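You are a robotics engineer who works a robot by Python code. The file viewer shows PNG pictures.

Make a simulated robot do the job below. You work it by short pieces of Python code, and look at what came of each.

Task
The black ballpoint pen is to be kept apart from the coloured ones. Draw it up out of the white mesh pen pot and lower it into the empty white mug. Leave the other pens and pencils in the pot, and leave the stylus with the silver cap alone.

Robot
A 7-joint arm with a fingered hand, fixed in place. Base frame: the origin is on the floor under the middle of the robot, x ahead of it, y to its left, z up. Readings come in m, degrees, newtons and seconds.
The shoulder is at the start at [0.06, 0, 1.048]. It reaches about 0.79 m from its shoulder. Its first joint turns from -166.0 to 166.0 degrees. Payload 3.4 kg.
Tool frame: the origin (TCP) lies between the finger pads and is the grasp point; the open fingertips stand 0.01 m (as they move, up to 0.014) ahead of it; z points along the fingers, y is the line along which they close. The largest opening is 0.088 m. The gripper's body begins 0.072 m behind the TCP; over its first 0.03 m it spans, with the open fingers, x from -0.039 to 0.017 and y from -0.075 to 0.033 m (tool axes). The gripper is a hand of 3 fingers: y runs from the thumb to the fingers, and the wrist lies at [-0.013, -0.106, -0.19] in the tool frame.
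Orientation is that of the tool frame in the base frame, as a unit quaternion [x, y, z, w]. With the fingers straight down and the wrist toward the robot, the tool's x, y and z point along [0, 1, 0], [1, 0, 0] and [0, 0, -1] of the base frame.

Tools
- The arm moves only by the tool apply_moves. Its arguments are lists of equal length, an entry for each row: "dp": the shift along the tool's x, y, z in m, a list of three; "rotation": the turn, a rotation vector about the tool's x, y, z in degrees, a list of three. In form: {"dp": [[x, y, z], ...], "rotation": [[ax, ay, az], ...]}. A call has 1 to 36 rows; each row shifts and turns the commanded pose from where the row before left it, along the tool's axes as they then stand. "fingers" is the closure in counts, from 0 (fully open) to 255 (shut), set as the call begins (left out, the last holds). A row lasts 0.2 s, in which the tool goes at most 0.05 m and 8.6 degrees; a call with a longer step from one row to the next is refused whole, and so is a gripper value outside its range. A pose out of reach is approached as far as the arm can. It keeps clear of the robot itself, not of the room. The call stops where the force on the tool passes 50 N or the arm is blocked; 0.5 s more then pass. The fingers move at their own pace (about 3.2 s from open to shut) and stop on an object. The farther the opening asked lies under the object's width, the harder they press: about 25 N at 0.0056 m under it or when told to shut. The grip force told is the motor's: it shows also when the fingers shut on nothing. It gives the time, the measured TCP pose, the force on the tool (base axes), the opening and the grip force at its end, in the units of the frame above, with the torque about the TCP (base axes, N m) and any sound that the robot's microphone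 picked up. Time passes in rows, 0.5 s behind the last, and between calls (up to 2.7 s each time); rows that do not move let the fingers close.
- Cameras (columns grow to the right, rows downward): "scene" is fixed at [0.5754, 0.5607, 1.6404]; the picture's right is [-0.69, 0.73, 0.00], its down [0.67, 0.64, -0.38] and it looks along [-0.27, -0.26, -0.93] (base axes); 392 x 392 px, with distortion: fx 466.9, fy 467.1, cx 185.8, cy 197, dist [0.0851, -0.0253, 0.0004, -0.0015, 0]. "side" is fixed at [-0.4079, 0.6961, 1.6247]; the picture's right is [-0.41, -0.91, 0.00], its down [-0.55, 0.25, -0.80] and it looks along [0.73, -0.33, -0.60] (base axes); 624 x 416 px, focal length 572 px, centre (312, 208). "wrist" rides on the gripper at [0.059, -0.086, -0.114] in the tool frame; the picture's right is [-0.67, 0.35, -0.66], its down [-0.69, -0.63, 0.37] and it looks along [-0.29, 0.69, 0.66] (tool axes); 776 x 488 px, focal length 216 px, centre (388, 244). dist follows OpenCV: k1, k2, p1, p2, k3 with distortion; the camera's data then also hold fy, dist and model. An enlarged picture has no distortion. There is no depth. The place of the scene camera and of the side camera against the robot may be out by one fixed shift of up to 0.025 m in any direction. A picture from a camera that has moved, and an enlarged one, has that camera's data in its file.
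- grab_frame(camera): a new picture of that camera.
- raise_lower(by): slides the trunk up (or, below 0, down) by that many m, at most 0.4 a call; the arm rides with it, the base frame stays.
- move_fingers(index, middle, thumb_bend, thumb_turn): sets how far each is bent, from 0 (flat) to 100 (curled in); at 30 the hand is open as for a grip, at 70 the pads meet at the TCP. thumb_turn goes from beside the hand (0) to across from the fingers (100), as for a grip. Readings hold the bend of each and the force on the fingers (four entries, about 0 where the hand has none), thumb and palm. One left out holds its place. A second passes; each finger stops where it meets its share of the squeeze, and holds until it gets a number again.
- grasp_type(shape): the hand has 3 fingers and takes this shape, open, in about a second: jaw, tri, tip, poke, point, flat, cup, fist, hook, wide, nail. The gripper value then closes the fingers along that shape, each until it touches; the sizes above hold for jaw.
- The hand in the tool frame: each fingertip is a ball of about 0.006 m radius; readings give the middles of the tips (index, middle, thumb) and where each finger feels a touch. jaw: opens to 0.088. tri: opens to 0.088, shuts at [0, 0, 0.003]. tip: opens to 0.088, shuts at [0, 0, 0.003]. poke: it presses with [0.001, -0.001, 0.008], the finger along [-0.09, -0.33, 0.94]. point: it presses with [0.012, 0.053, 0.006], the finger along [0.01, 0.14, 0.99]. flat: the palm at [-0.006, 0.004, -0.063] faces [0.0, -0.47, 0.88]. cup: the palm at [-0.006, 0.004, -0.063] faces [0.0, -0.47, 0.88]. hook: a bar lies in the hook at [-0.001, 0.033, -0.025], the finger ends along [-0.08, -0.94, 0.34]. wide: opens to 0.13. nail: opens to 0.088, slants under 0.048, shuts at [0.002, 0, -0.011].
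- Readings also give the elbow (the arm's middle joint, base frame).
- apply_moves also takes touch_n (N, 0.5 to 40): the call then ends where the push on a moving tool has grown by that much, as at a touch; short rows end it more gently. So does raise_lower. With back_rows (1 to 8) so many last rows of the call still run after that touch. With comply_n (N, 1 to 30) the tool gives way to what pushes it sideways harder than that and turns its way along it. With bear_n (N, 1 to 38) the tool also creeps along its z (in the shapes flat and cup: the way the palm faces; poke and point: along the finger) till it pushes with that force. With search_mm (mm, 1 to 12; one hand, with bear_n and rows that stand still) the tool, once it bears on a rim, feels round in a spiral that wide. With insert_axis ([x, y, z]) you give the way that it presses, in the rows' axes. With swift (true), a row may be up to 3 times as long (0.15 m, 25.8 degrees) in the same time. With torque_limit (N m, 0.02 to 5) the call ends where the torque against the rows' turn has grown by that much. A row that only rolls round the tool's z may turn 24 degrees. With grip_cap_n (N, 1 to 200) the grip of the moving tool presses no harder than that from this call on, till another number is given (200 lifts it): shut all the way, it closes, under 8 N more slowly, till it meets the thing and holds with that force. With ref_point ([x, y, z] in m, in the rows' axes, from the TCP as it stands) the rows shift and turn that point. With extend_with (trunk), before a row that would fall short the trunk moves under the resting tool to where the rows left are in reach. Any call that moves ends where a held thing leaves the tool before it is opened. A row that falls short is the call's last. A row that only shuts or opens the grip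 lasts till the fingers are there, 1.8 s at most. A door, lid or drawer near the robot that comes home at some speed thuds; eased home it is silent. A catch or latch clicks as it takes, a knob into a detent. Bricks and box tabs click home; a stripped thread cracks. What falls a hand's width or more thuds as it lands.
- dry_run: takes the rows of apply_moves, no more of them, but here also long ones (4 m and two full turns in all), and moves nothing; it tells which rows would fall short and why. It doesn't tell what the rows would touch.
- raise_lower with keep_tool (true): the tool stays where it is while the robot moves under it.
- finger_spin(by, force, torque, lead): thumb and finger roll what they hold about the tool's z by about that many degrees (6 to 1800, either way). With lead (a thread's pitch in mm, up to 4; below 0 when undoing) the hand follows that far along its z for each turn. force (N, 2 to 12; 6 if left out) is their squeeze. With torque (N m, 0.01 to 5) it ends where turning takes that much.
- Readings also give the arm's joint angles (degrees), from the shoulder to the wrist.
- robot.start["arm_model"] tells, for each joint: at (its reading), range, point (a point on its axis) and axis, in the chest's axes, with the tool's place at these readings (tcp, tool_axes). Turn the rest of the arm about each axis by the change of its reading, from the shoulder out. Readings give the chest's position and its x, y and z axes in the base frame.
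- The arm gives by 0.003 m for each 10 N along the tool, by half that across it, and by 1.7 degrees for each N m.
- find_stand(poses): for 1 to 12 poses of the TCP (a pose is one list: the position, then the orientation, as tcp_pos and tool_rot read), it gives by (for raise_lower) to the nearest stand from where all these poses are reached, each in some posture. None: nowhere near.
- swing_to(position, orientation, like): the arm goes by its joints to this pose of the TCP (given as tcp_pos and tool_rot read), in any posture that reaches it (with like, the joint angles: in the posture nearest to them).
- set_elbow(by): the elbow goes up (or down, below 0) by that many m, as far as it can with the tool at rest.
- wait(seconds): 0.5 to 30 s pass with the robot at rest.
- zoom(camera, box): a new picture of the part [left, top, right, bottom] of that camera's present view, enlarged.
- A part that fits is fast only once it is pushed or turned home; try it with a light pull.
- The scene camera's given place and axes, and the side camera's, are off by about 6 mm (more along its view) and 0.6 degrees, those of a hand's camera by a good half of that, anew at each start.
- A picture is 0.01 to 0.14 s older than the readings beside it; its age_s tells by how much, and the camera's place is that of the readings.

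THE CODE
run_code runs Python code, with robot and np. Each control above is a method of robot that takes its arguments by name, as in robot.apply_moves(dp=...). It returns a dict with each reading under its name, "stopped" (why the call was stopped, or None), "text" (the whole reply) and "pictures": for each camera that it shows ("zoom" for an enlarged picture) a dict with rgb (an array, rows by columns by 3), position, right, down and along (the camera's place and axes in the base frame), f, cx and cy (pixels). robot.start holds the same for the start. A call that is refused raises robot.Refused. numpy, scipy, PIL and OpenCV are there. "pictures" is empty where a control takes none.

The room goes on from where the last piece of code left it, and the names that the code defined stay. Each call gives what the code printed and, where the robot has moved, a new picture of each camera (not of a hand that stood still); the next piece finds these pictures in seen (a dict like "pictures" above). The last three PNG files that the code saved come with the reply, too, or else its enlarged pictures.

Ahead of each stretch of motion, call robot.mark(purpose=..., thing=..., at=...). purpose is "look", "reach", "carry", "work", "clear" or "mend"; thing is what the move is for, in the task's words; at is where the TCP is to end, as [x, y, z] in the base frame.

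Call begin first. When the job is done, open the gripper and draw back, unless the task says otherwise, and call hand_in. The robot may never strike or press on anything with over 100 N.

Request:
begin()

```text
The code runs in /workdir/runs/start0.
clock: 0.0
tcp_pos: [0.3742, 0.1492, 1.1433]
tool_rot: [0.707, 0.707, 0.0, 0.0]
ft_force: [-1.0, -0.5, 1.6]
ft_torque: [-0.01, 0.01, -0.01]
opening: 0.0877
gripper_force: 0.1
shape: jaw
bend: [30.0, 30.0, 30.0, 97.0]
finger forces: [0.1, 0.1, 0.1, 0.1, 0.1, 0.0]
fingertips: [[0.0052, 0.0491, 0.0018], [-0.0091, 0.0501, 0.0024], [0.0001, -0.0501, 0.001]]
joint angles: [-16.5, -21.7, 12.2, 111.9, -15.0, 57.2, 33.6]
elbow: [-0.0054, -0.0101, 1.3011]
trunk travel left (down, up): [-0.521, 0.069]
chest position: [-0.0014, 0.0018, 1.0467]
chest axes: [[1.0, 0.0, 0.0007], [0.0, 1.0, -0.0007], [-0.0007, 0.0007, 1.0]]
at 0 s; pictures: scene, wrist, side
```

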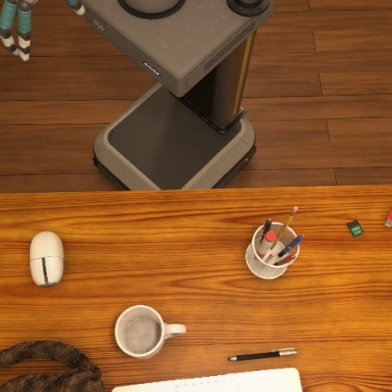

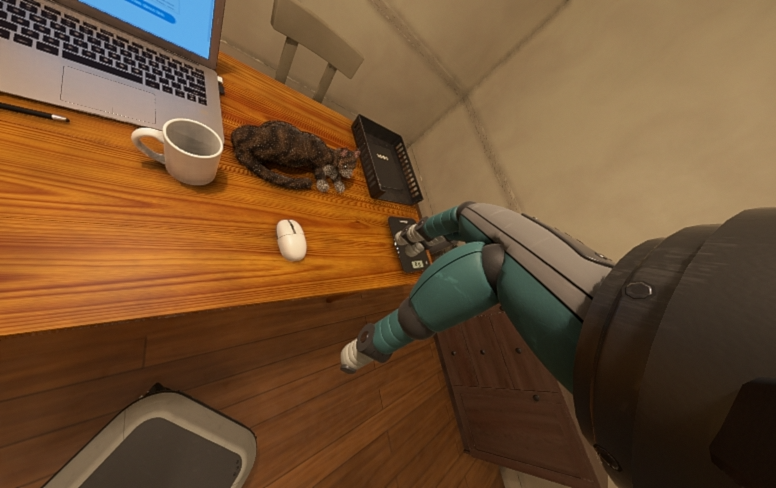

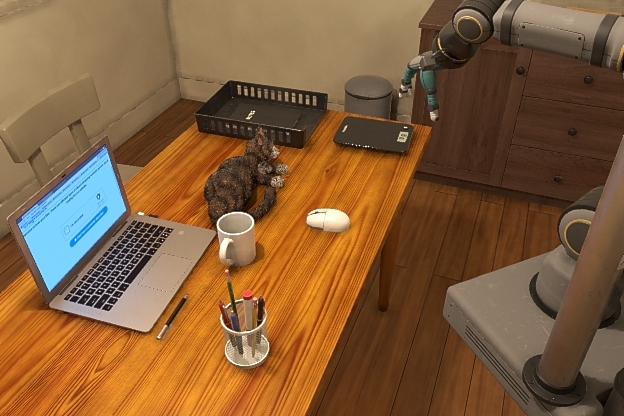

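```python
from PIL import Image
import numpy as np
print(robot.start.keys())
print(robot.start['arm_model'])
for k,p in robot.start['pictures'].items():
    print(k,{a:(b if a!='rgb' else b.shape) for a,b in p.items()})
z1=robot.zoom(camera='scene',box=[235,200,315,280])
z2=robot.zoom(camera='side',box=[190,260,300,370])
for i,z in enumerate((z1,z2)):
    p=z['pictures']['zoom']
    print({a:(b if a!='rgb' else b.shape) for a,b in p.items()})
    Image.fromarray(p['rgb']).save(f'z{i}.png')
```

```text
dict_keys(['stopped', 'text', 'clock', 'tcp_pos', 'tool_rot', 'ft_force', 'ft_torque', 'opening', 'gripper_force', 'shape', 'bend', 'finger forces', 'fingertips', 'joint angles', 'elbow', 'trunk travel left (down, up)', 'chest position', 'chest axes', 'pictures', 'arm_model'])
{'at': [-16.49, -21.72, 12.15, 111.87, -14.97, 57.24, 33.61], 'range': [[-164.0, 164.0], [-84.0, 118.0], [-147.0, 147.0], [2.0, 147.0], [-164.0, 164.0], [-115.0, 115.0], [-172.0, 172.0]], 'point': [[0.0607, -0.0006, -0.1532], [0.0608, -0.0007, 0.0003], [0.0331, -0.009, 0.0729], [-0.0037, -0.0125, 0.2546], [0.0834, 0.0363, 0.2877], [0.2703, 0.1346, 0.2855], [0.3124, 0.1347, 0.2295]], 'axis': [[-0.0007, 0.0007, -1.0], [-0.2838, 0.9589, 0.0009], [-0.3542, -0.1057, 0.9292], [-0.4651, 0.8819, -0.0769], [0.8849, 0.4657, -0.0106], [-0.4424, 0.8331, -0.3319], [0.6014, 0.0011, -0.799]], 'slides': [False, False, False, False, False, False, False], 'tcp': [0.3761, 0.1476, 0.0956], 'tool_axes': [[-0.0002, 1.0, 0.0012], [1.0, 0.0002, -0.0006], [-0.0006, 0.0012, -1.0]]}
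scene {'position': array([0.5754, 0.5607, 1.6404]), 'right': array([-0.6881,  0.7256,  0.    ]), 'down': array([ 0.6718,  0.637 , -0.3782]), 'along': array([-0.2744, -0.2602, -0.9257]), 'f': 466.9, 'cx': 185.8, 'cy': 197.0, 'fy': 467.1, 'dist': array([ 0.0851, -0.0253,  0.0004, -0.0015,  0.    ]), 'model': 'radial', 'age_s': 0.03, 'rgb': (392, 392, 3)}
wrist {'position': array([0.2887, 0.2097, 1.2558]), 'right': array([ 0.3481, -0.6695,  0.6562]), 'down': array([-0.6289, -0.6859, -0.3661]), 'along': array([ 0.6952, -0.2852, -0.6599]), 'f': 216.2, 'cx': 388.0, 'cy': 244.0, 'age_s': 0.023, 'rgb': (488, 776, 3)}
side {'position': array([-0.4079,  0.6961,  1.6247]), 'right': array([-0.4111, -0.9116,  0.    ]), 'down': array([-0.5451,  0.2458, -0.8015]), 'along': array([ 0.7306, -0.3295, -0.598 ]), 'f': 571.5, 'cx': 312.0, 'cy': 208.0, 'age_s': 0.026, 'rgb': (416, 624, 3)}
{'position': array([0.5754, 0.5607, 1.6404]), 'right': array([-0.6881,  0.7256,  0.    ]), 'down': array([ 0.6718,  0.637 , -0.3782]), 'along': array([-0.2744, -0.2602, -0.9257]), 'f': 2294.1, 'cx': -240.3, 'cy': -14.5, 'age_s': 0.03, 'rgb': (392, 392, 3)}
{'position': array([-0.4079,  0.6961,  1.6247]), 'right': array([-0.4111, -0.9116,  0.    ]), 'down': array([-0.5451,  0.2458, -0.8015]), 'along': array([ 0.7306, -0.3295, -0.598 ]), 'f': 2161.2, 'cx': 565.4, 'cy': -196.7, 'age_s': 0.026, 'rgb': (416, 624, 3)}
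at 0 s; pictures: z0.png, z1.png
```

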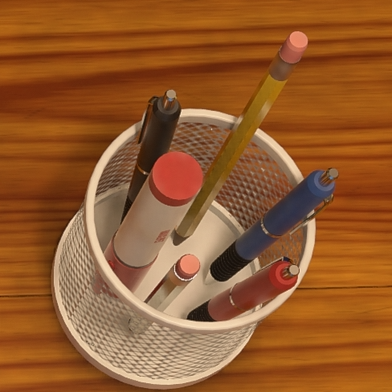

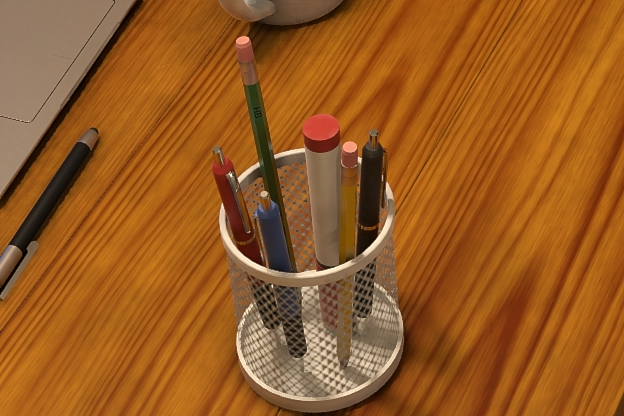

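```python
def zoom(cam,box,name=None,scale=2):
    z=robot.zoom(camera=cam,box=box)['pictures']['zoom']
    if name:
        im=Image.fromarray(z['rgb']); im=im.resize((im.width*scale,im.height*scale),Image.LANCZOS); im.save(name)
    return z
ZA=z1['pictures']['zoom']; ZB=z2['pictures']['zoom']
ZA2=zoom('scene',[243,203,308,268],'a.png',3)
ZB2=zoom('side',[195,280,299,349],'b.png',2)
for z in (ZA2,ZB2): print({a:(b if a!='rgb' else b.shape) for a,b in z.items()})
```

```text
{'position': array([0.5754, 0.5607, 1.6404]), 'right': array([-0.6881,  0.7256,  0.    ]), 'down': array([ 0.6718,  0.637 , -0.3782]), 'along': array([-0.2744, -0.2602, -0.9257]), 'f': 2824.6, 'cx': -344.7, 'cy': -36.1, 'age_s': 0.03, 'rgb': (392, 392, 3)}
{'position': array([-0.4079,  0.6961,  1.6247]), 'right': array([-0.4111, -0.9116,  0.    ]), 'down': array([-0.5451,  0.2458, -0.8015]), 'along': array([ 0.7306, -0.3295, -0.598 ]), 'f': 3428.9, 'cx': 702.0, 'cy': -431.0, 'age_s': 0.026, 'rgb': (416, 624, 3)}
at 0 s; pictures: a.png, b.png
```

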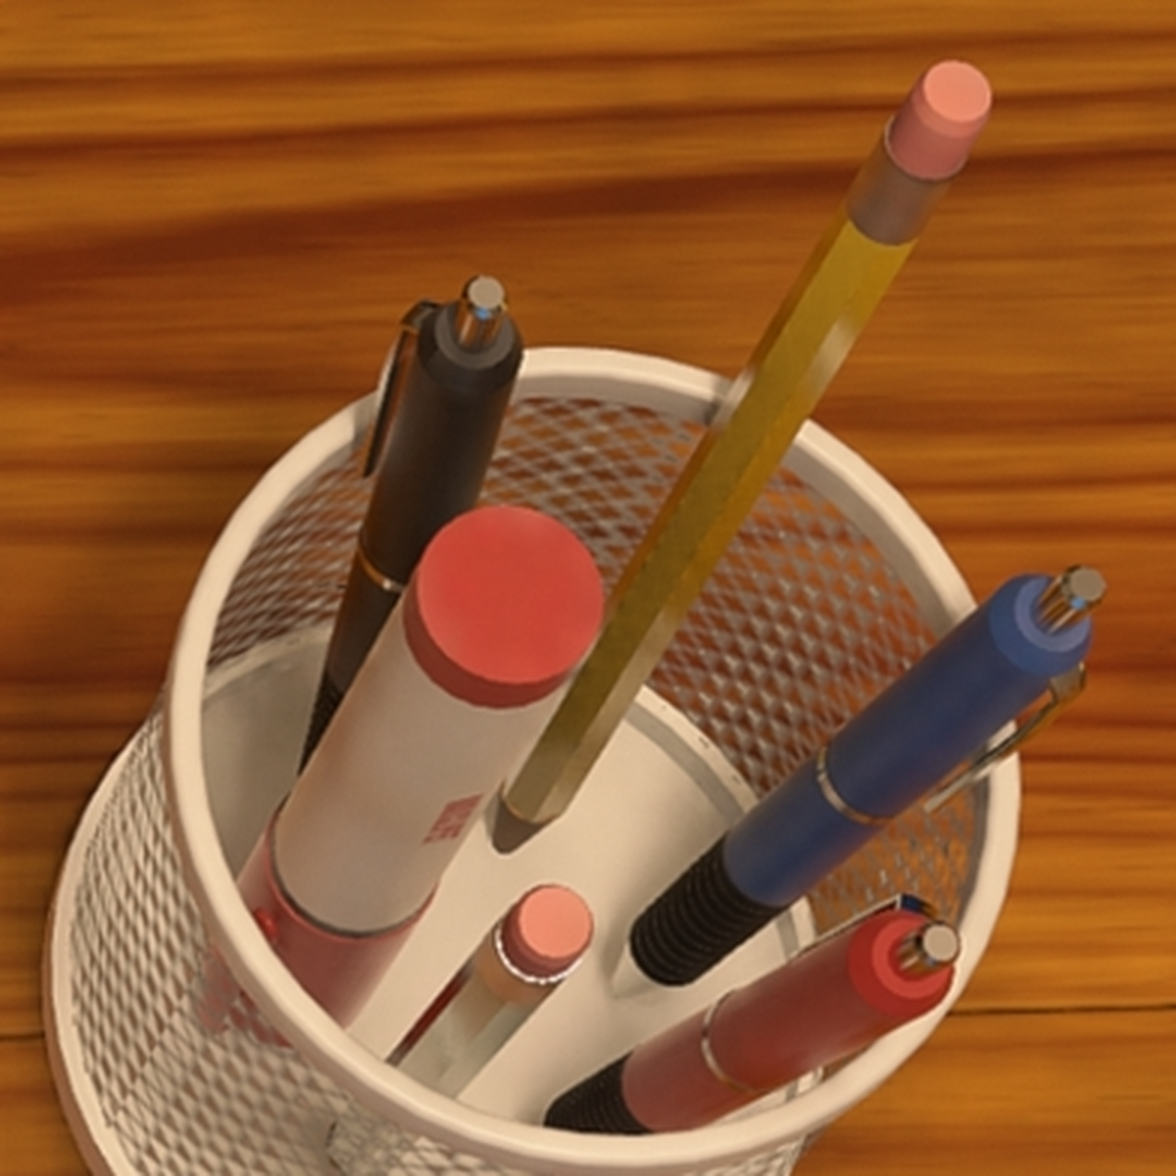

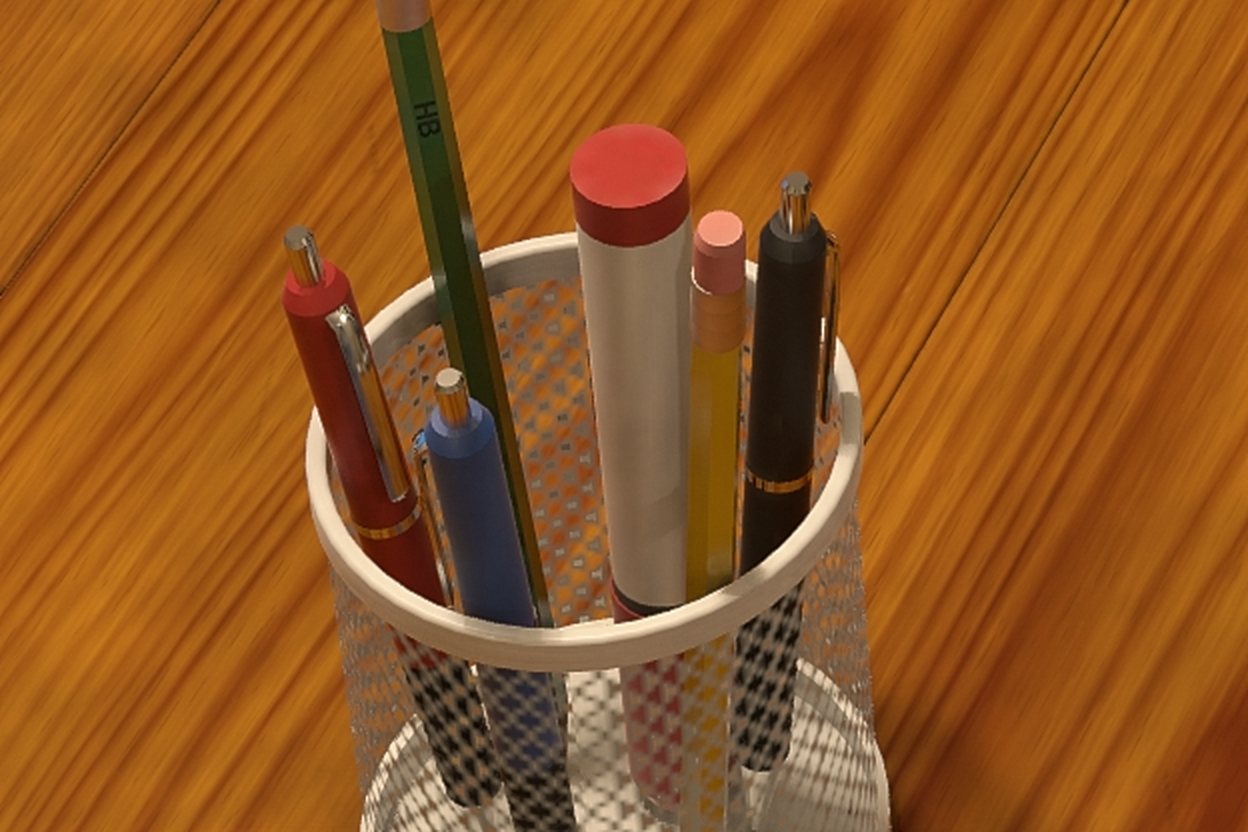

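```python
import cv2
def ray(p,u,v,s=1):
    if s!=1: u=(u+.5)/s-.5; v=(v+.5)/s-.5
    x=(u-p['cx'])/p['f']; y=(v-p['cy'])/p.get('fy',p['f'])
    if p.get('dist') is not None:
        K=np.array([[p['f'],0,p['cx']],[0,p['fy'],p['cy']],[0,0,1]])
        x,y=cv2.undistortPoints(np.array([[[u,v]]],float),K,np.array(p['dist']))[0,0]
    d=x*p['right']+y*p['down']+p['along']
    return np.array(p['position']),d/np.linalg.norm(d)
def tri(*rs):
    A=np.zeros((3,3));b=np.zeros(3)
    for o,d in rs:
        M=np.eye(3)-np.outer(d,d);A+=M;b+=M@o
    X=np.linalg.solve(A,b)
    return X,[ (np.eye(3)-np.outer(d,d))@(o-X) for o,d in rs]
def proj(p,X):
    d=np.array(X)-p['position']; z=d@p['along']
    return np.array([p['cx']+p['f']*(d@p['right'])/z,p['cy']+p.get('fy',p['f'])*(d@p['down'])/z]).T
def atz(r,z):
    o,d=r; return o+d*(z-o[2])/d[2]
np.set_printoptions(precision=4,suppress=True)
pairs={'black':((485,293),(796,180)),'yellow':((957,92),(719,227)),'marker':((510,595),(629,165)),'blue':((1084,583),(449,377)),'red':((939,941),(299,236))}
RAYS={}
for k,(a,b) in pairs.items():
    RAYS[k]=(ray(ZA2,*a,3),ray(ZB2,*b,2))
RAYS['green']=(ray(ZA2,553,920,3),ray(ZB,243,41))
RAYS['blackring']=(ray(ZA2,400,548,3),ray(ZB2,779,469,2))
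for k in RAYS: print(k,*tri(*RAYS[k]))
ZM1=zoom('scene',[105,290,195,380],'a.png',2)
ZM2=zoom('side',[185,203,289,272],'b.png',2)
ZM3=zoom('wrist',[110,105,250,193],'c.png',1)
```

```text
black [0.2862 0.4817 0.8947] [array([-0.    , -0.0001,  0.    ]), array([ 0.    ,  0.0001, -0.    ])]
yellow [0.2536 0.5035 0.9246] [array([-0.    , -0.0001,  0.    ]), array([ 0.    ,  0.0001, -0.    ])]
marker [0.3052 0.5016 0.8886] [array([-0.    , -0.0001,  0.    ]), array([ 0.    ,  0.0001, -0.    ])]
blue [0.27   0.5401 0.8943] [array([-0.0001, -0.0005,  0.    ]), array([ 0.0001,  0.0005, -0.    ])]
red [0.3058 0.5516 0.8942] [array([-0.0001, -0.0005,  0.    ]), array([ 0.0001,  0.0005, -0.    ])]
green [0.3385 0.5262 0.925 ] [array([-0.    , -0.0002,  0.    ]), array([ 0.    ,  0.0002, -0.    ])]
blackring [0.2887 0.4866 0.8322] [array([-0.0001, -0.0005,  0.0001]), array([ 0.0001,  0.0005, -0.0001])]
at 0 s; pictures: a.png, b.png, c.png
```

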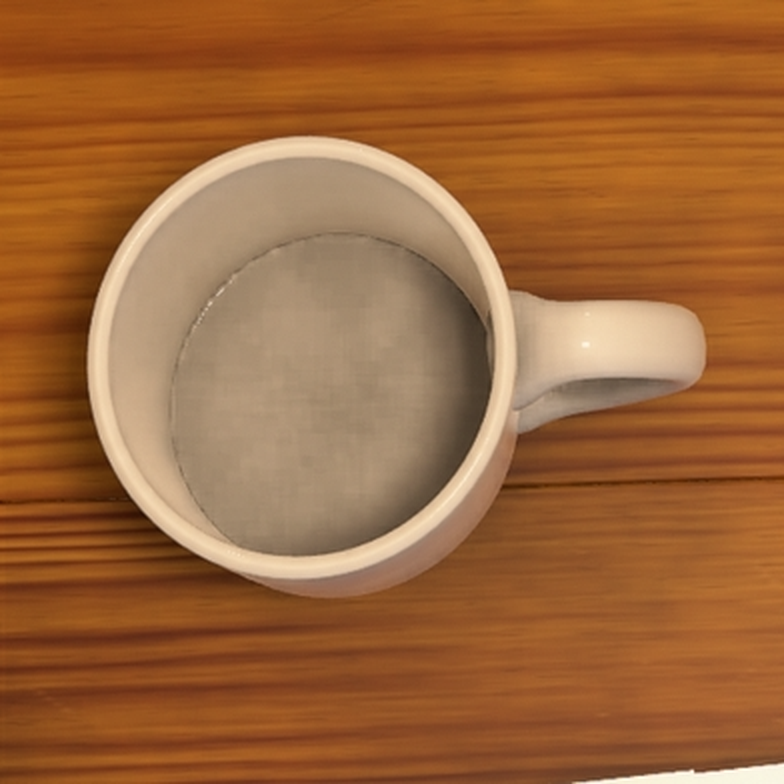

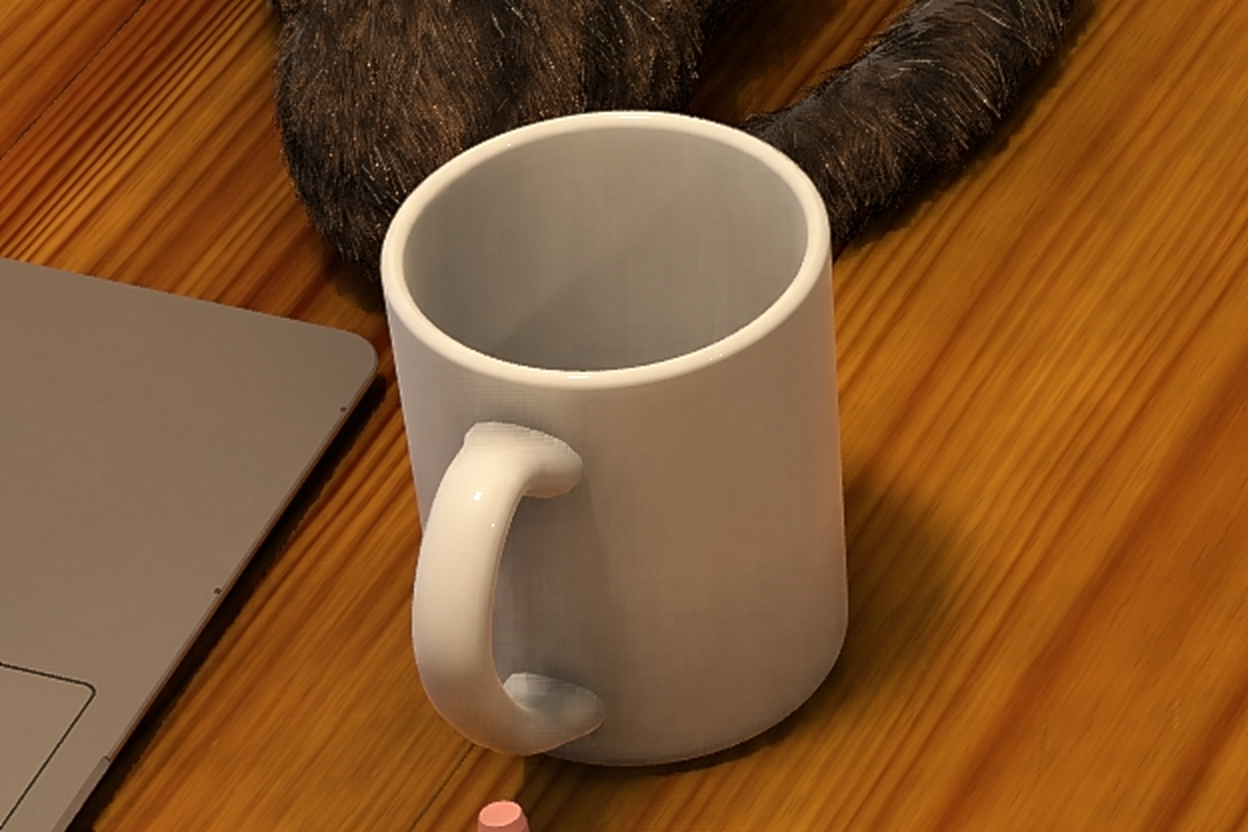

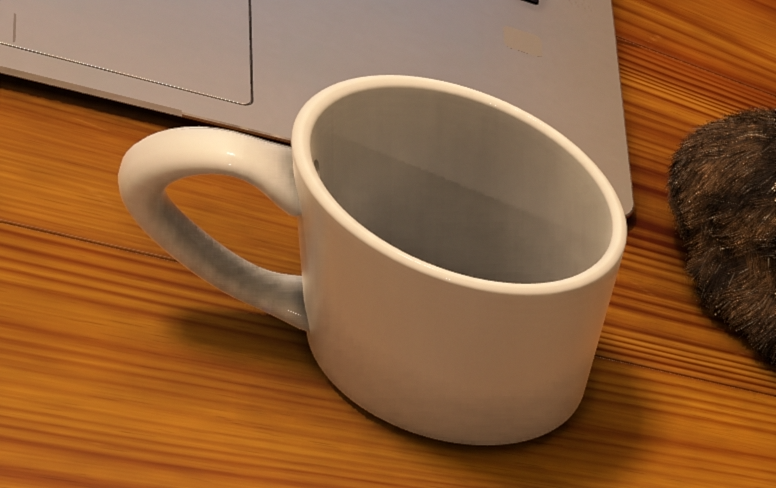

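```python
from scipy.spatial.transform import Rotation as R
S=robot.start
R0=R.from_quat(S['tool_rot']).as_matrix(); T0=np.array(S['tcp_pos'])
tips=np.array(S['fingertips'])@R0.T+T0
print(tips)
from PIL import ImageDraw
def show(z,name,pts=(),s=2,r=4,lines=()):
    im=Image.fromarray(z['rgb']); im=im.resize((im.width*s,im.height*s),Image.LANCZOS); d=ImageDraw.Draw(im)
    for X in pts:
        u,v=(proj(z,X)+.5)*s-.5; d.ellipse([u-r,v-r,u+r,v+r],outline=(0,255,0))
    for L in lines:
        d.line([tuple((proj(z,X)+.5)*s-.5) for X in L],fill=(0,255,255))
    im.save(name)
ZF1=zoom('scene',[0,0,90,90]); show(ZF1,'a.png',tips,3)
ZF2=zoom('side',[370,58,474,127]); show(ZF2,'b.png',tips,2)
ZF3=zoom('wrist',[260,200,560,389]); show(ZF3,'c.png',tips,2)
```

```text
[[0.4233 0.1544 1.1415]
 [0.4243 0.1401 1.1409]
 [0.3241 0.1493 1.1423]]
at 0 s; pictures: a.png, b.png, c.png
```

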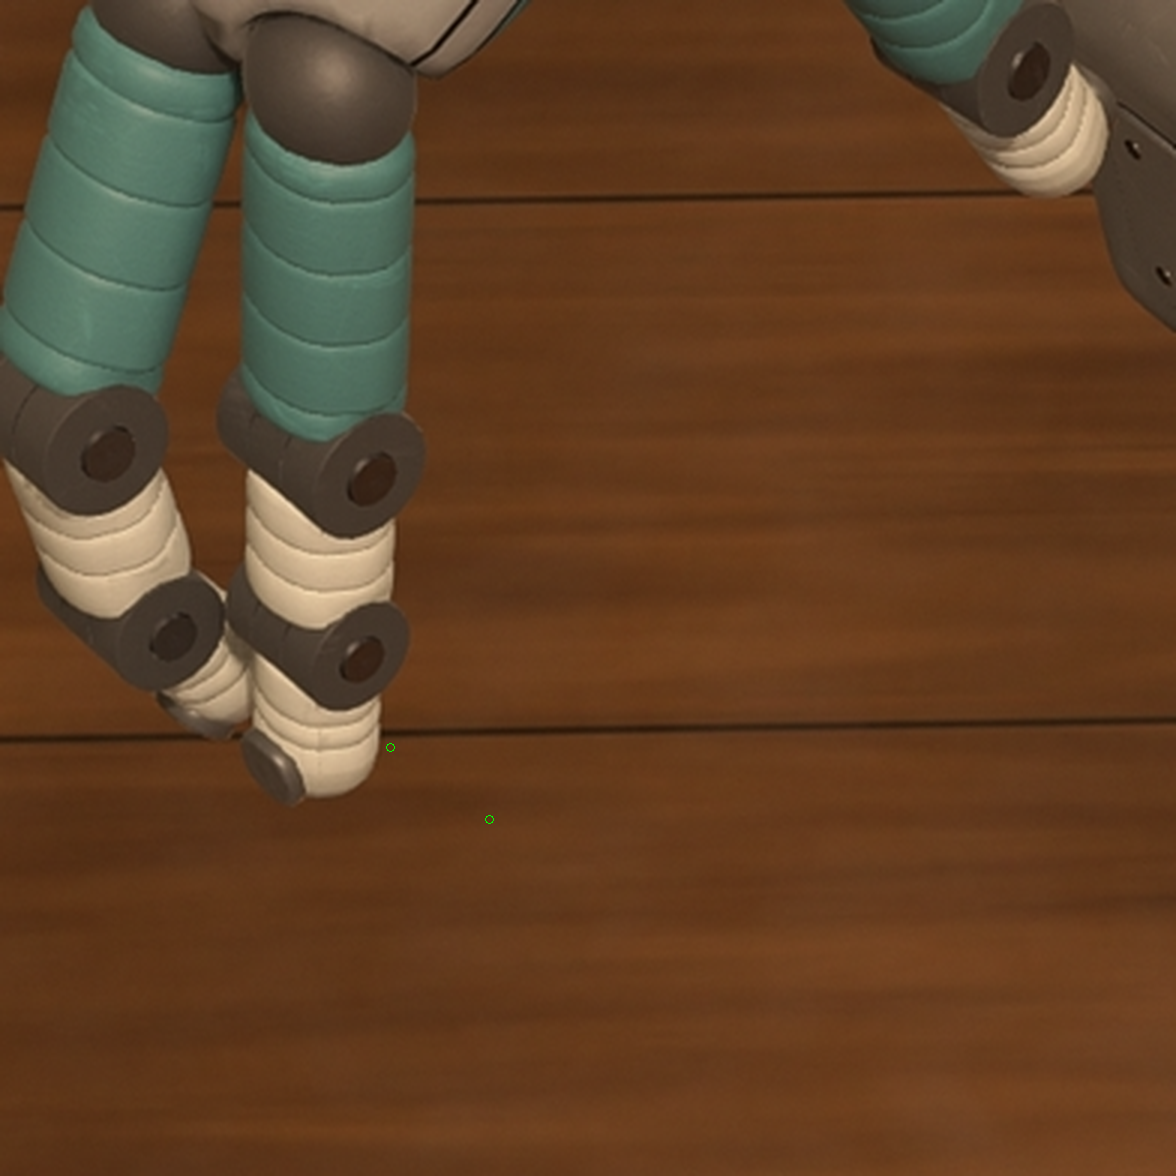

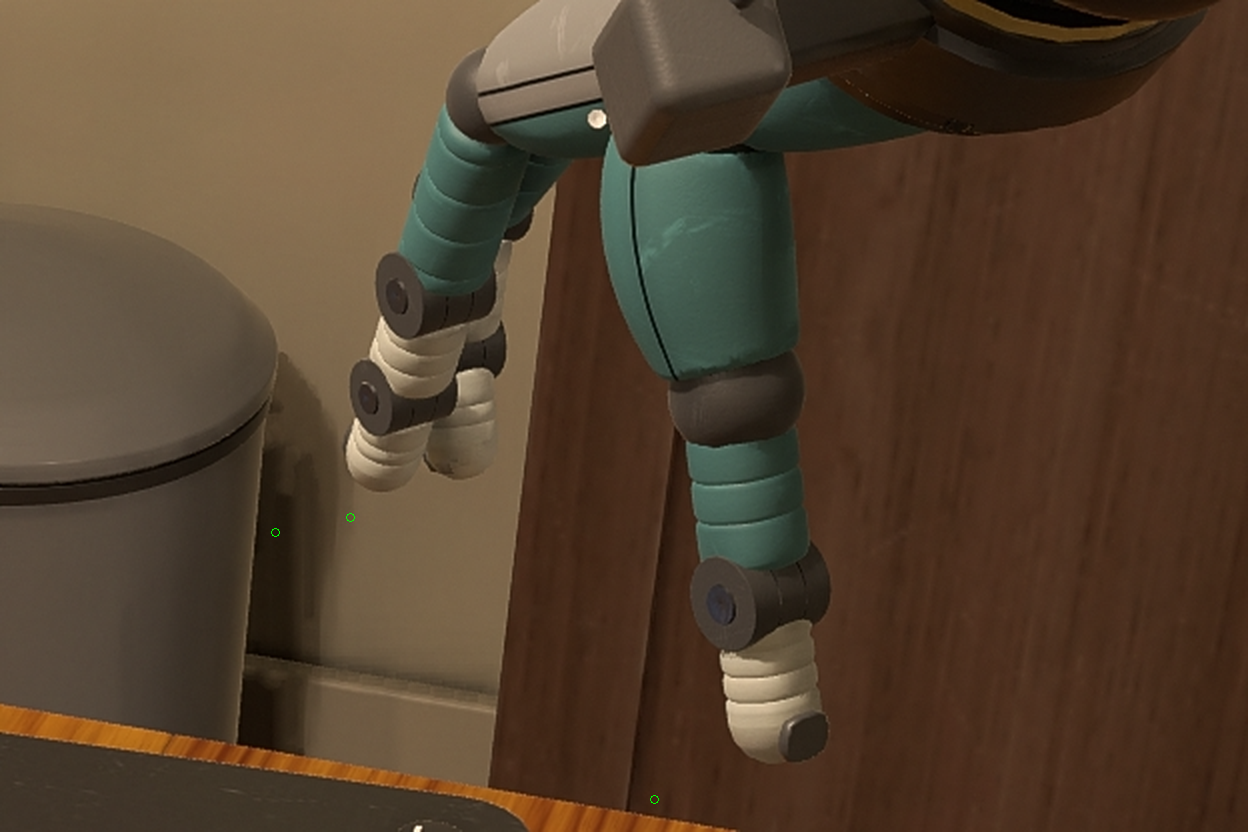

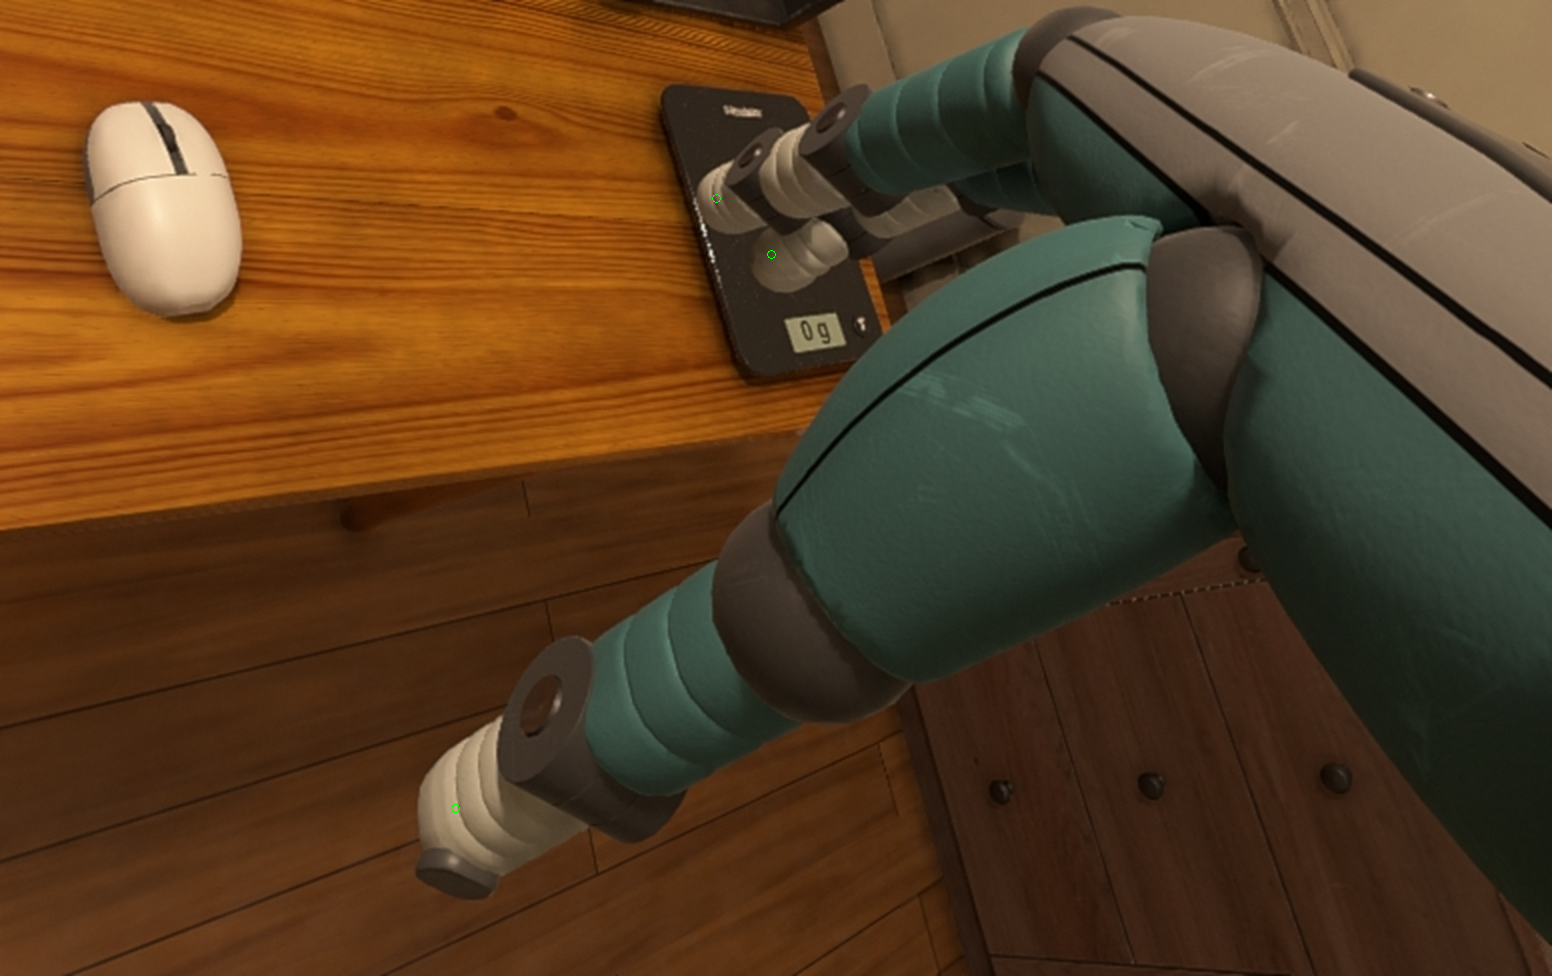

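```python
FT=[((320,743),(383,455)),((222,675),(460,442)),((1050,138),(770,720))]
for (a,b),t in zip(FT,tips):
    X,e=tri(ray(ZF1,*a,3),ray(ZF2,*b,2)); print(X,t-X,e[0])
ZG1=zoom('scene',[220,320,310,392]); show(ZG1,'a.png',(),3)
ZG2=zoom('side',[110,275,214,344]); show(ZG2,'b.png',(),2)
ZG3=zoom('wrist',[0,60,140,148]); show(ZG3,'c.png',(),2)
```

```text
[0.4291 0.1345 1.1458] [-0.0058  0.0199 -0.0043] [ 0.0004  0.0024 -0.0022]
[0.4301 0.1197 1.1445] [-0.0058  0.0204 -0.0036] [ 0.0004  0.0025 -0.0023]
[0.3287 0.1296 1.1462] [-0.0046  0.0197 -0.0039] [ 0.0004  0.0024 -0.0022]
at 0 s; pictures: a.png, b.png, c.png
```

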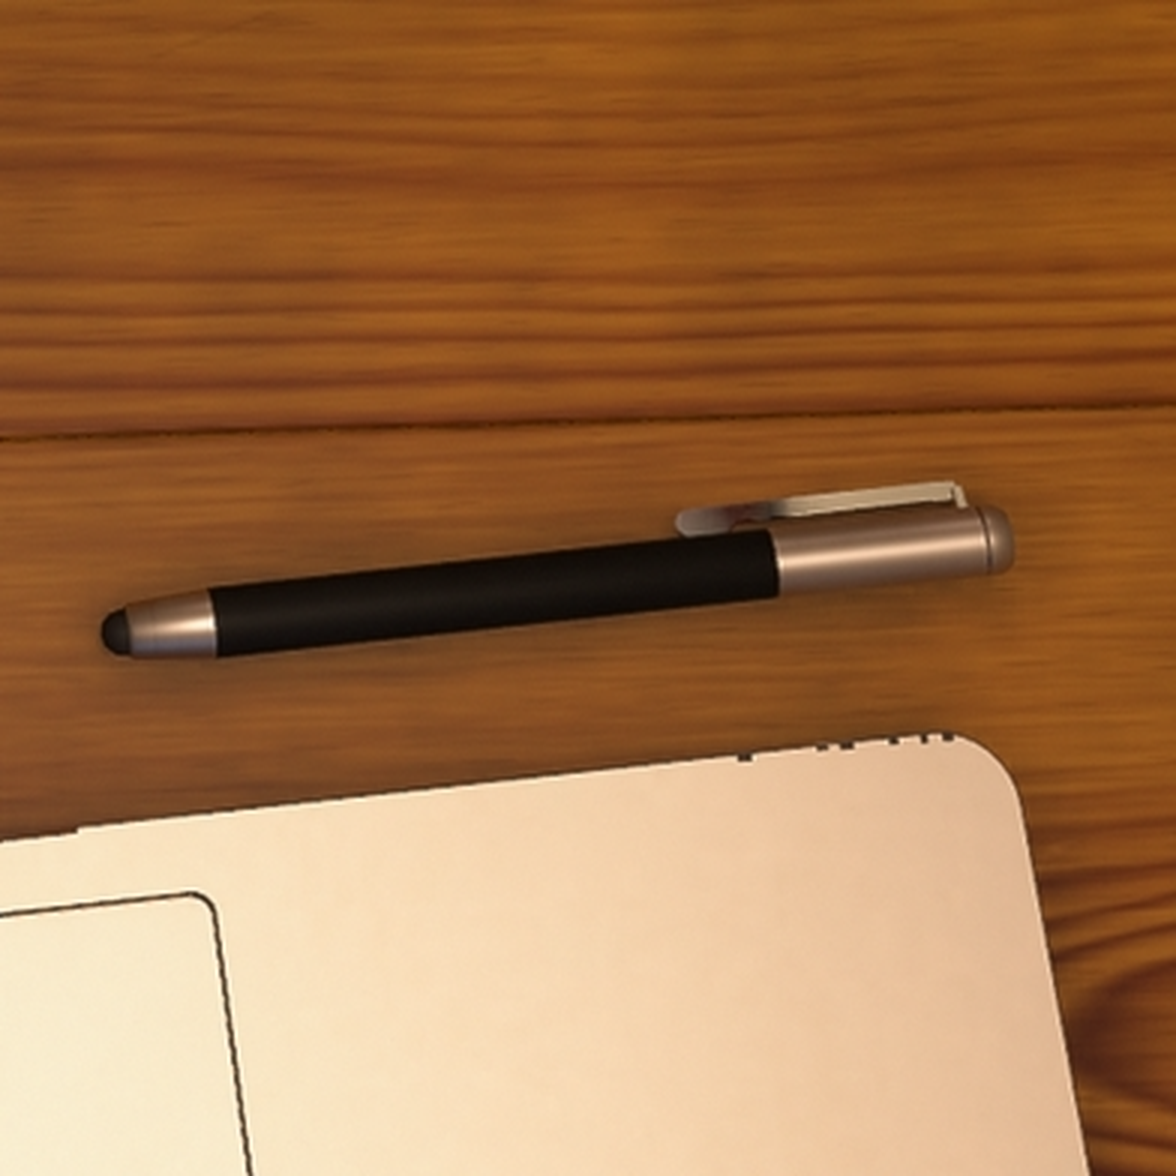

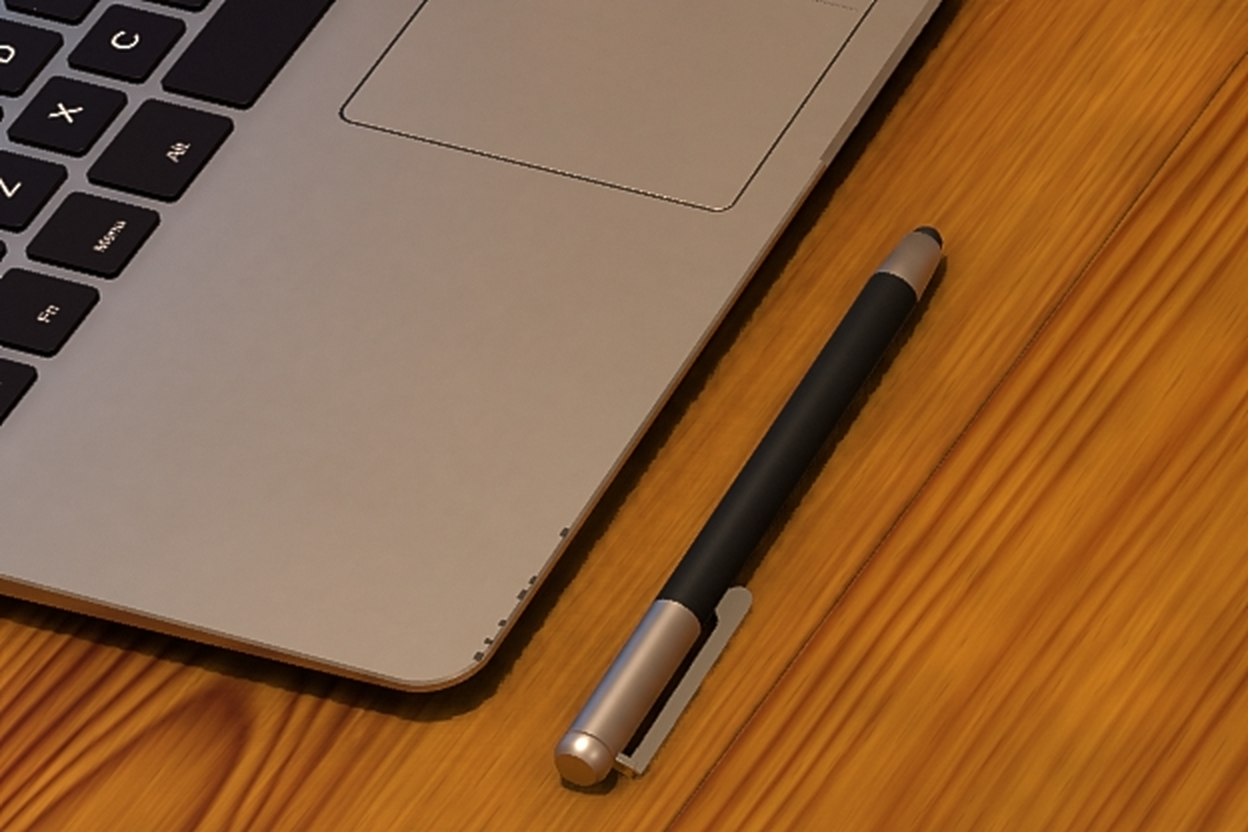

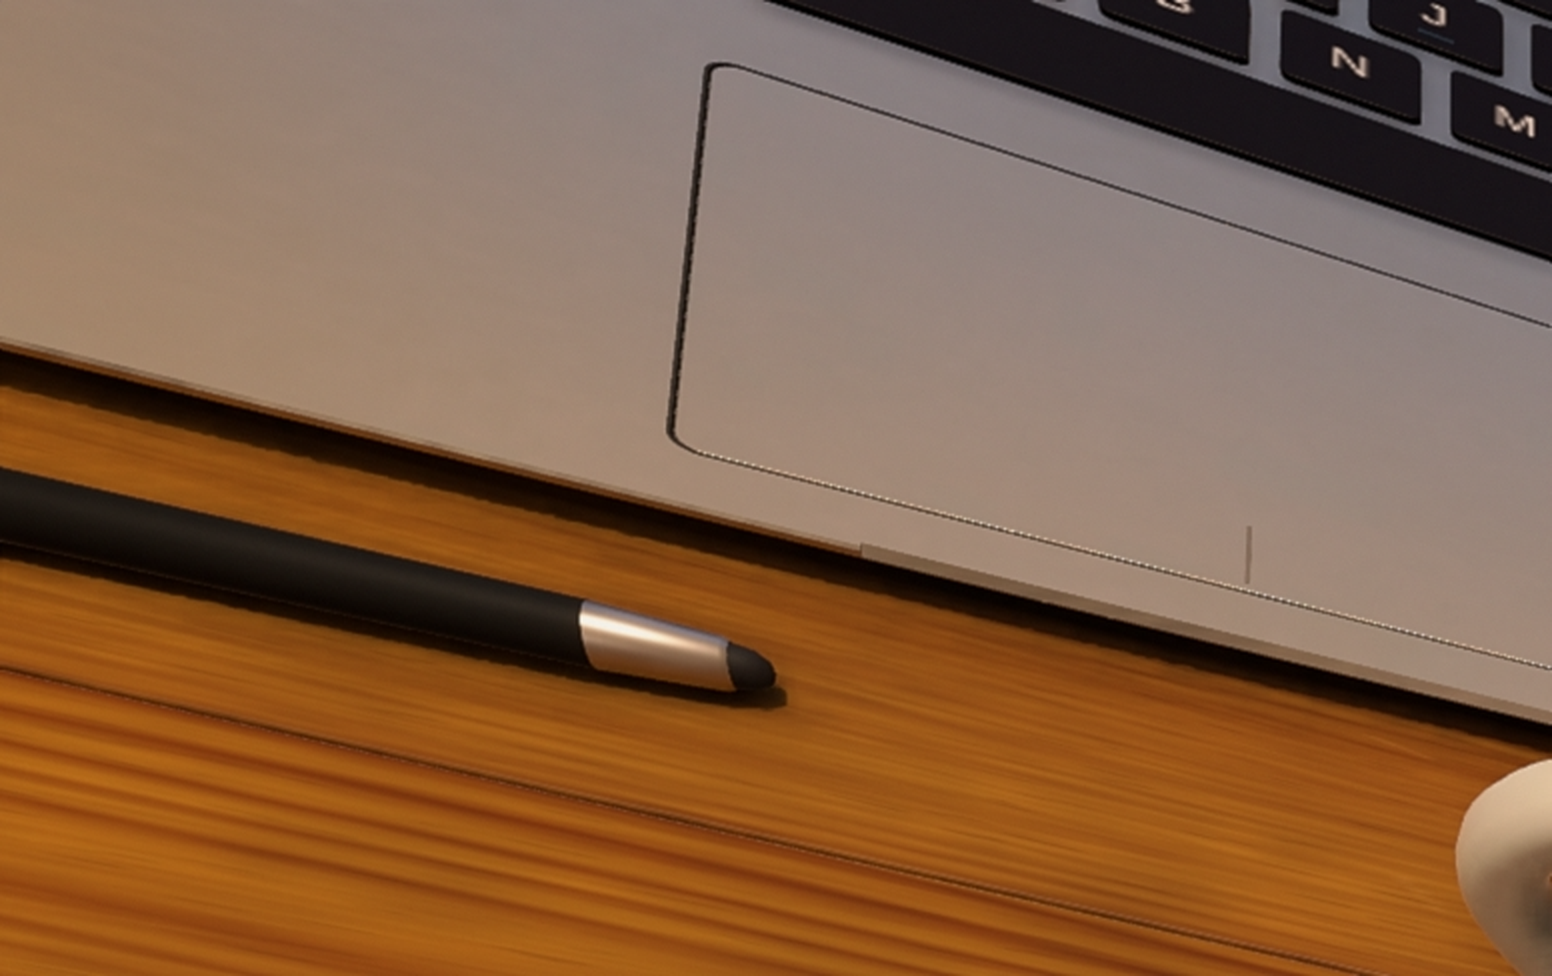

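```python
from scipy.optimize import least_squares
# observation: (cam, pic, u, v, s, toolR or None)
OBS=[]  # (name, cam, pic,u,v,s,Rt)
KNOWN={}
def add(name,cam,p,u,v,s=1,Rt=None,sig=1.0): OBS.append((name,cam,ray(p,u,v,s),Rt,sig))
for k,(a,b) in pairs.items():
    add(k,'scene',ZA2,*a,3); add(k,'side',ZB2,*b,2)
add('green','scene',ZA2,553,920,3); add('green','side',ZB,243,41)
for i,((a,b),t) in enumerate(zip(FT,tips)):
    KNOWN[f'tip0_{i}']=t; add(f'tip0_{i}','scene',ZF1,*a,3,sig=2.5); add(f'tip0_{i}','side',ZF2,*b,2,sig=2.5)
add('tip0_0','wrist',ZF3,732,199,2,R0,2.5);add('tip0_1','wrist',ZF3,786,258,2,R0,2.5);add('tip0_2','wrist',ZF3,478,810,2,R0,2.5)
add('pad','scene',ZG1,208,897,3);add('pad','side',ZG2,727,209,2);add('pad','wrist',ZG3,677,445,2,R0)
add('notch','scene',ZG1,79,830,3);add('notch','side',ZG2,821,160,2);add('notch','wrist',ZG3,862,544,2,R0,2)
add('dot','scene',ZG1,744,757,3);add('dot','side',ZG2,565,532,2)
add('mug','scene',ZM1,301,357,2,sig=2);add('mug','side',ZM2,606,249,2,sig=2);add('mug','wrist',ZM3,459,182,1,R0,4)
def corr(x,cam,r,Rt=None):
    o,d=r
    if cam=='scene': return o+x[0:3]+x[3:6], R.from_rotvec(x[6:9]).apply(d)
    if cam=='side': return o+x[0:3]+x[9:12], R.from_rotvec(x[12:15]).apply(d)
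    return o+Rt@x[15:18], R.from_rotvec(Rt@x[18:21]).apply(d)
SIG=np.array([.015]*3+[.004]*3+[np.radians(.4)]*3+[.004]*3+[np.radians(.4)]*3+[.0022]*3+[np.radians(.22)]*3)
def bundle():
    global CAL,PTS
    names=sorted({o[0] for o in OBS}-set(KNOWN))
    X0=[tri(*[o[2] for o in OBS if o[0]==n])[0] for n in names]
    def res(x):
        P=dict(KNOWN);P.update({n:x[21+3*i:24+3*i] for i,n in enumerate(names)})
        r=[x[:21]/SIG]
        for n,cam,rr,Rt,sig in OBS:
            o,d=corr(x,cam,rr,Rt); v=P[n]-o
            r.append((v-d*(v@d))/(0.0003*sig))
        return np.concatenate(r)
    s=least_squares(res,np.concatenate([np.zeros(21)]+X0))
    CAL=s.x[:21];PTS={n:s.x[21+3*i:24+3*i] for i,n in enumerate(names)}
    C=np.sqrt(np.diag(np.linalg.inv(s.jac.T@s.jac)))
    print('cost',s.cost,'\n',(CAL/SIG).reshape(-1,3), CAL[:3])
    for i,n in enumerate(names): print(n,PTS[n],C[21+3*i:24+3*i])
    rr=s.fun[21:].reshape(-1,3)
    print([(o[0],o[1],round(float(np.linalg.norm(e)*.3*o[4]),1)) for o,e in zip(OBS,rr) if np.linalg.norm(e)>1.3])
def fix(p,cam,Rt=None):
    q=dict(p)
    for k in ('right','down','along'):
        q['position'],q[k]=corr(CAL,cam,(np.array(p['position']),np.array(p[k])),Rt)
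    return q
bundle()
```

```text
cost 8.089775082031025 
 [[-0.0453  0.886  -0.2341]
 [-0.5953  0.151   0.9444]
 [ 0.9561  0.5493 -0.2993]
 [ 0.5832  0.0853 -1.0068]
 [ 0.0849  0.4718  0.5809]
 [ 0.7016 -0.1719  0.6751]
 [ 0.4083 -0.127  -0.291 ]] [-0.0007  0.0133 -0.0035]
black [0.2789 0.5008 0.8925] [0.0012 0.002  0.0023]
blue [0.2626 0.5591 0.8923] [0.0014 0.0023 0.0024]
dot [0.4326 0.6741 0.7525] [0.002  0.0031 0.0038]
green [0.3312 0.545  0.9218] [0.0013 0.0022 0.0021]
marker [0.2979 0.5207 0.8862] [0.0013 0.0021 0.0024]
mug [0.556  0.4633 0.839 ] [0.0021 0.0019 0.0031]
notch [0.5017 0.6145 0.7522] [0.0022 0.0028 0.0039]
pad [0.4961 0.6326 0.7525] [0.0022 0.0029 0.0039]
red [0.2984 0.5705 0.8917] [0.0014 0.0024 0.0024]
yellow [0.2462 0.5225 0.9227] [0.0013 0.0021 0.0022]
[('mug', 'wrist', 2.5)]
at 0 s; pictures: none, as the robot has not moved
```

```python
def model():
    global AX,POT,MUG
    A2=fix(ZA2,'scene');B2=fix(ZB2,'side');A=fix(ZA,'scene');B=fix(ZB,'side')
    # second points on each axis (planes)
    sec={'black':((395,556),(764,740)),'yellow':((525,806),(709,590)),'marker':((354,858),(655,580)),'blue':((672,944),(498,610)),'red':((745,1037),(384,515)),'green':((442,1068),(468,350))}
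    AX={}
    for k,(a,b) in sec.items():
        top=PTS[k]
        o1,d1=ray(A2,*a,3);o2,d2=ray(B2,*b,2)
        n1=np.cross(d1,top-o1);n2=np.cross(d2,top-o2);d=np.cross(n1,n2);d/=np.linalg.norm(d);d*=np.sign(d[2])
        AX[k]=d; print(k,top,d,'bottom',top-d*(top[2]-.75)/d[2], 'plane angle',np.degrees(np.arccos(abs(n1@n2)/np.linalg.norm(n1)/np.linalg.norm(n2))).round())
    ra=[(570,365),(710,392),(850,475),(950,600),(1003,810),(970,970),(860,1095),(640,1150),(420,1090),(260,940),(187,740),(215,580),(320,440)]
    rb=[(318,460),(345,545),(440,615),(570,637),(700,610),(810,540),(850,420),(530,245),(410,297)]
    rs=[ray(A2,*a,3) for a in ra]+[ray(B2,*b,2) for b in rb]
    f=lambda x:[np.linalg.norm(atz(r,x[2])[:2]-x[:2])-x[3] for r in rs]
    s=least_squares(f,[.29,.53,.85,.04]);POT=s.x;print('pot',s.x,np.abs(s.fun).max())
    M1=fix(ZM1,'scene');M2=fix(ZM2,'side')
    rs=[ray(M1,*a,2) for a in [(305,147),(98,360),(505,360),(300,567)]]+[ray(M2,*b,2) for b in [(393,262),(630,118),(819,232),(585,379)]]
    s=least_squares(f,[.55,.46,.85,.04]);MUG=s.x;print('mug',s.x,np.abs(s.fun).max())
    print('clip top',tri(ray(A2,415,312,3),ray(B2,835,240,2)),'clip low',tri(ray(A2,366,472,3),ray(B2,828,420,2)))
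    print('ring',tri(ray(A2,398,548,3),ray(B2,779,467,2)))
    print('marker r',np.linalg.norm(atz(ray(A2,416,595,3),PTS['marker'][2])-atz(ray(A2,604,595,3),PTS['marker'][2]))/2)
    print('pen r',np.linalg.norm(atz(ray(B2,758,260,2),.88)-atz(ray(B2,827,260,2),.88))/2)
    for z in (.745,.75,.755,.76): print(z,[np.linalg.norm(atz(ray(M1,*a,2),z)[:2]-MUG[:2]).round(4) for a in [(340,233),(171,400),(220,285)]], np.linalg.norm(atz(ray(M2,630,765,2),z)[:2]-MUG[:2]))
model()
```

```text
black [0.2789 0.5008 0.8925] [-0.0517 -0.0794  0.9955] bottom [0.2863 0.5122 0.75  ] plane angle 44.0
yellow [0.2462 0.5225 0.9227] [-0.1331 -0.0328  0.9906] bottom [0.2695 0.5282 0.75  ] plane angle 31.0
marker [0.2979 0.5207 0.8862] [-0.0462 -0.0087  0.9989] bottom [0.3042 0.5219 0.75  ] plane angle 27.0
blue [0.2626 0.5591 0.8923] [-0.1519  0.0842  0.9848] bottom [0.2846 0.5469 0.75  ] plane angle 3.0
red [0.2984 0.5705 0.8917] [0.1015 0.103  0.9895] bottom [0.2839 0.5557 0.75  ] plane angle 16.0
green [0.3312 0.545  0.9218] [0.1336 0.0248 0.9907] bottom [0.3081 0.5407 0.75  ] plane angle 15.0
pot [0.2888 0.5339 0.8435 0.0399] 0.001393547587492494
mug [0.5559 0.4629 0.8397 0.0384] 0.00026288653934614103
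clip top (array([0.2791, 0.4956, 0.8776]), [array([ 0.    ,  0.0001, -0.    ]), array([-0.    , -0.0001,  0.    ])]) clip low (array([0.2805, 0.4985, 0.8387]), [array([ 0.    ,  0.0003, -0.    ]), array([-0.    , -0.0003,  0.    ])])
ring (array([0.2816, 0.5058, 0.8306]), [array([-0.    , -0.0003,  0.    ]), array([ 0.    ,  0.0003, -0.    ])])
marker r 0.008765478102156107
pen r 0.0050697549158465124
0.745 [np.float64(0.0355), np.float64(0.0356), np.float64(0.036)] 0.03634719197619707
0.75 [np.float64(0.0348), np.float64(0.035), np.float64(0.0352)] 0.04177670717018627
0.755 [np.float64(0.0341), np.float64(0.0344), np.float64(0.0344)] 0.04721992593578847
0.76 [np.float64(0.0334), np.float64(0.0338), np.float64(0.0335)] 0.05267260003785745
at 0 s; pictures: none, as the robot has not moved
```

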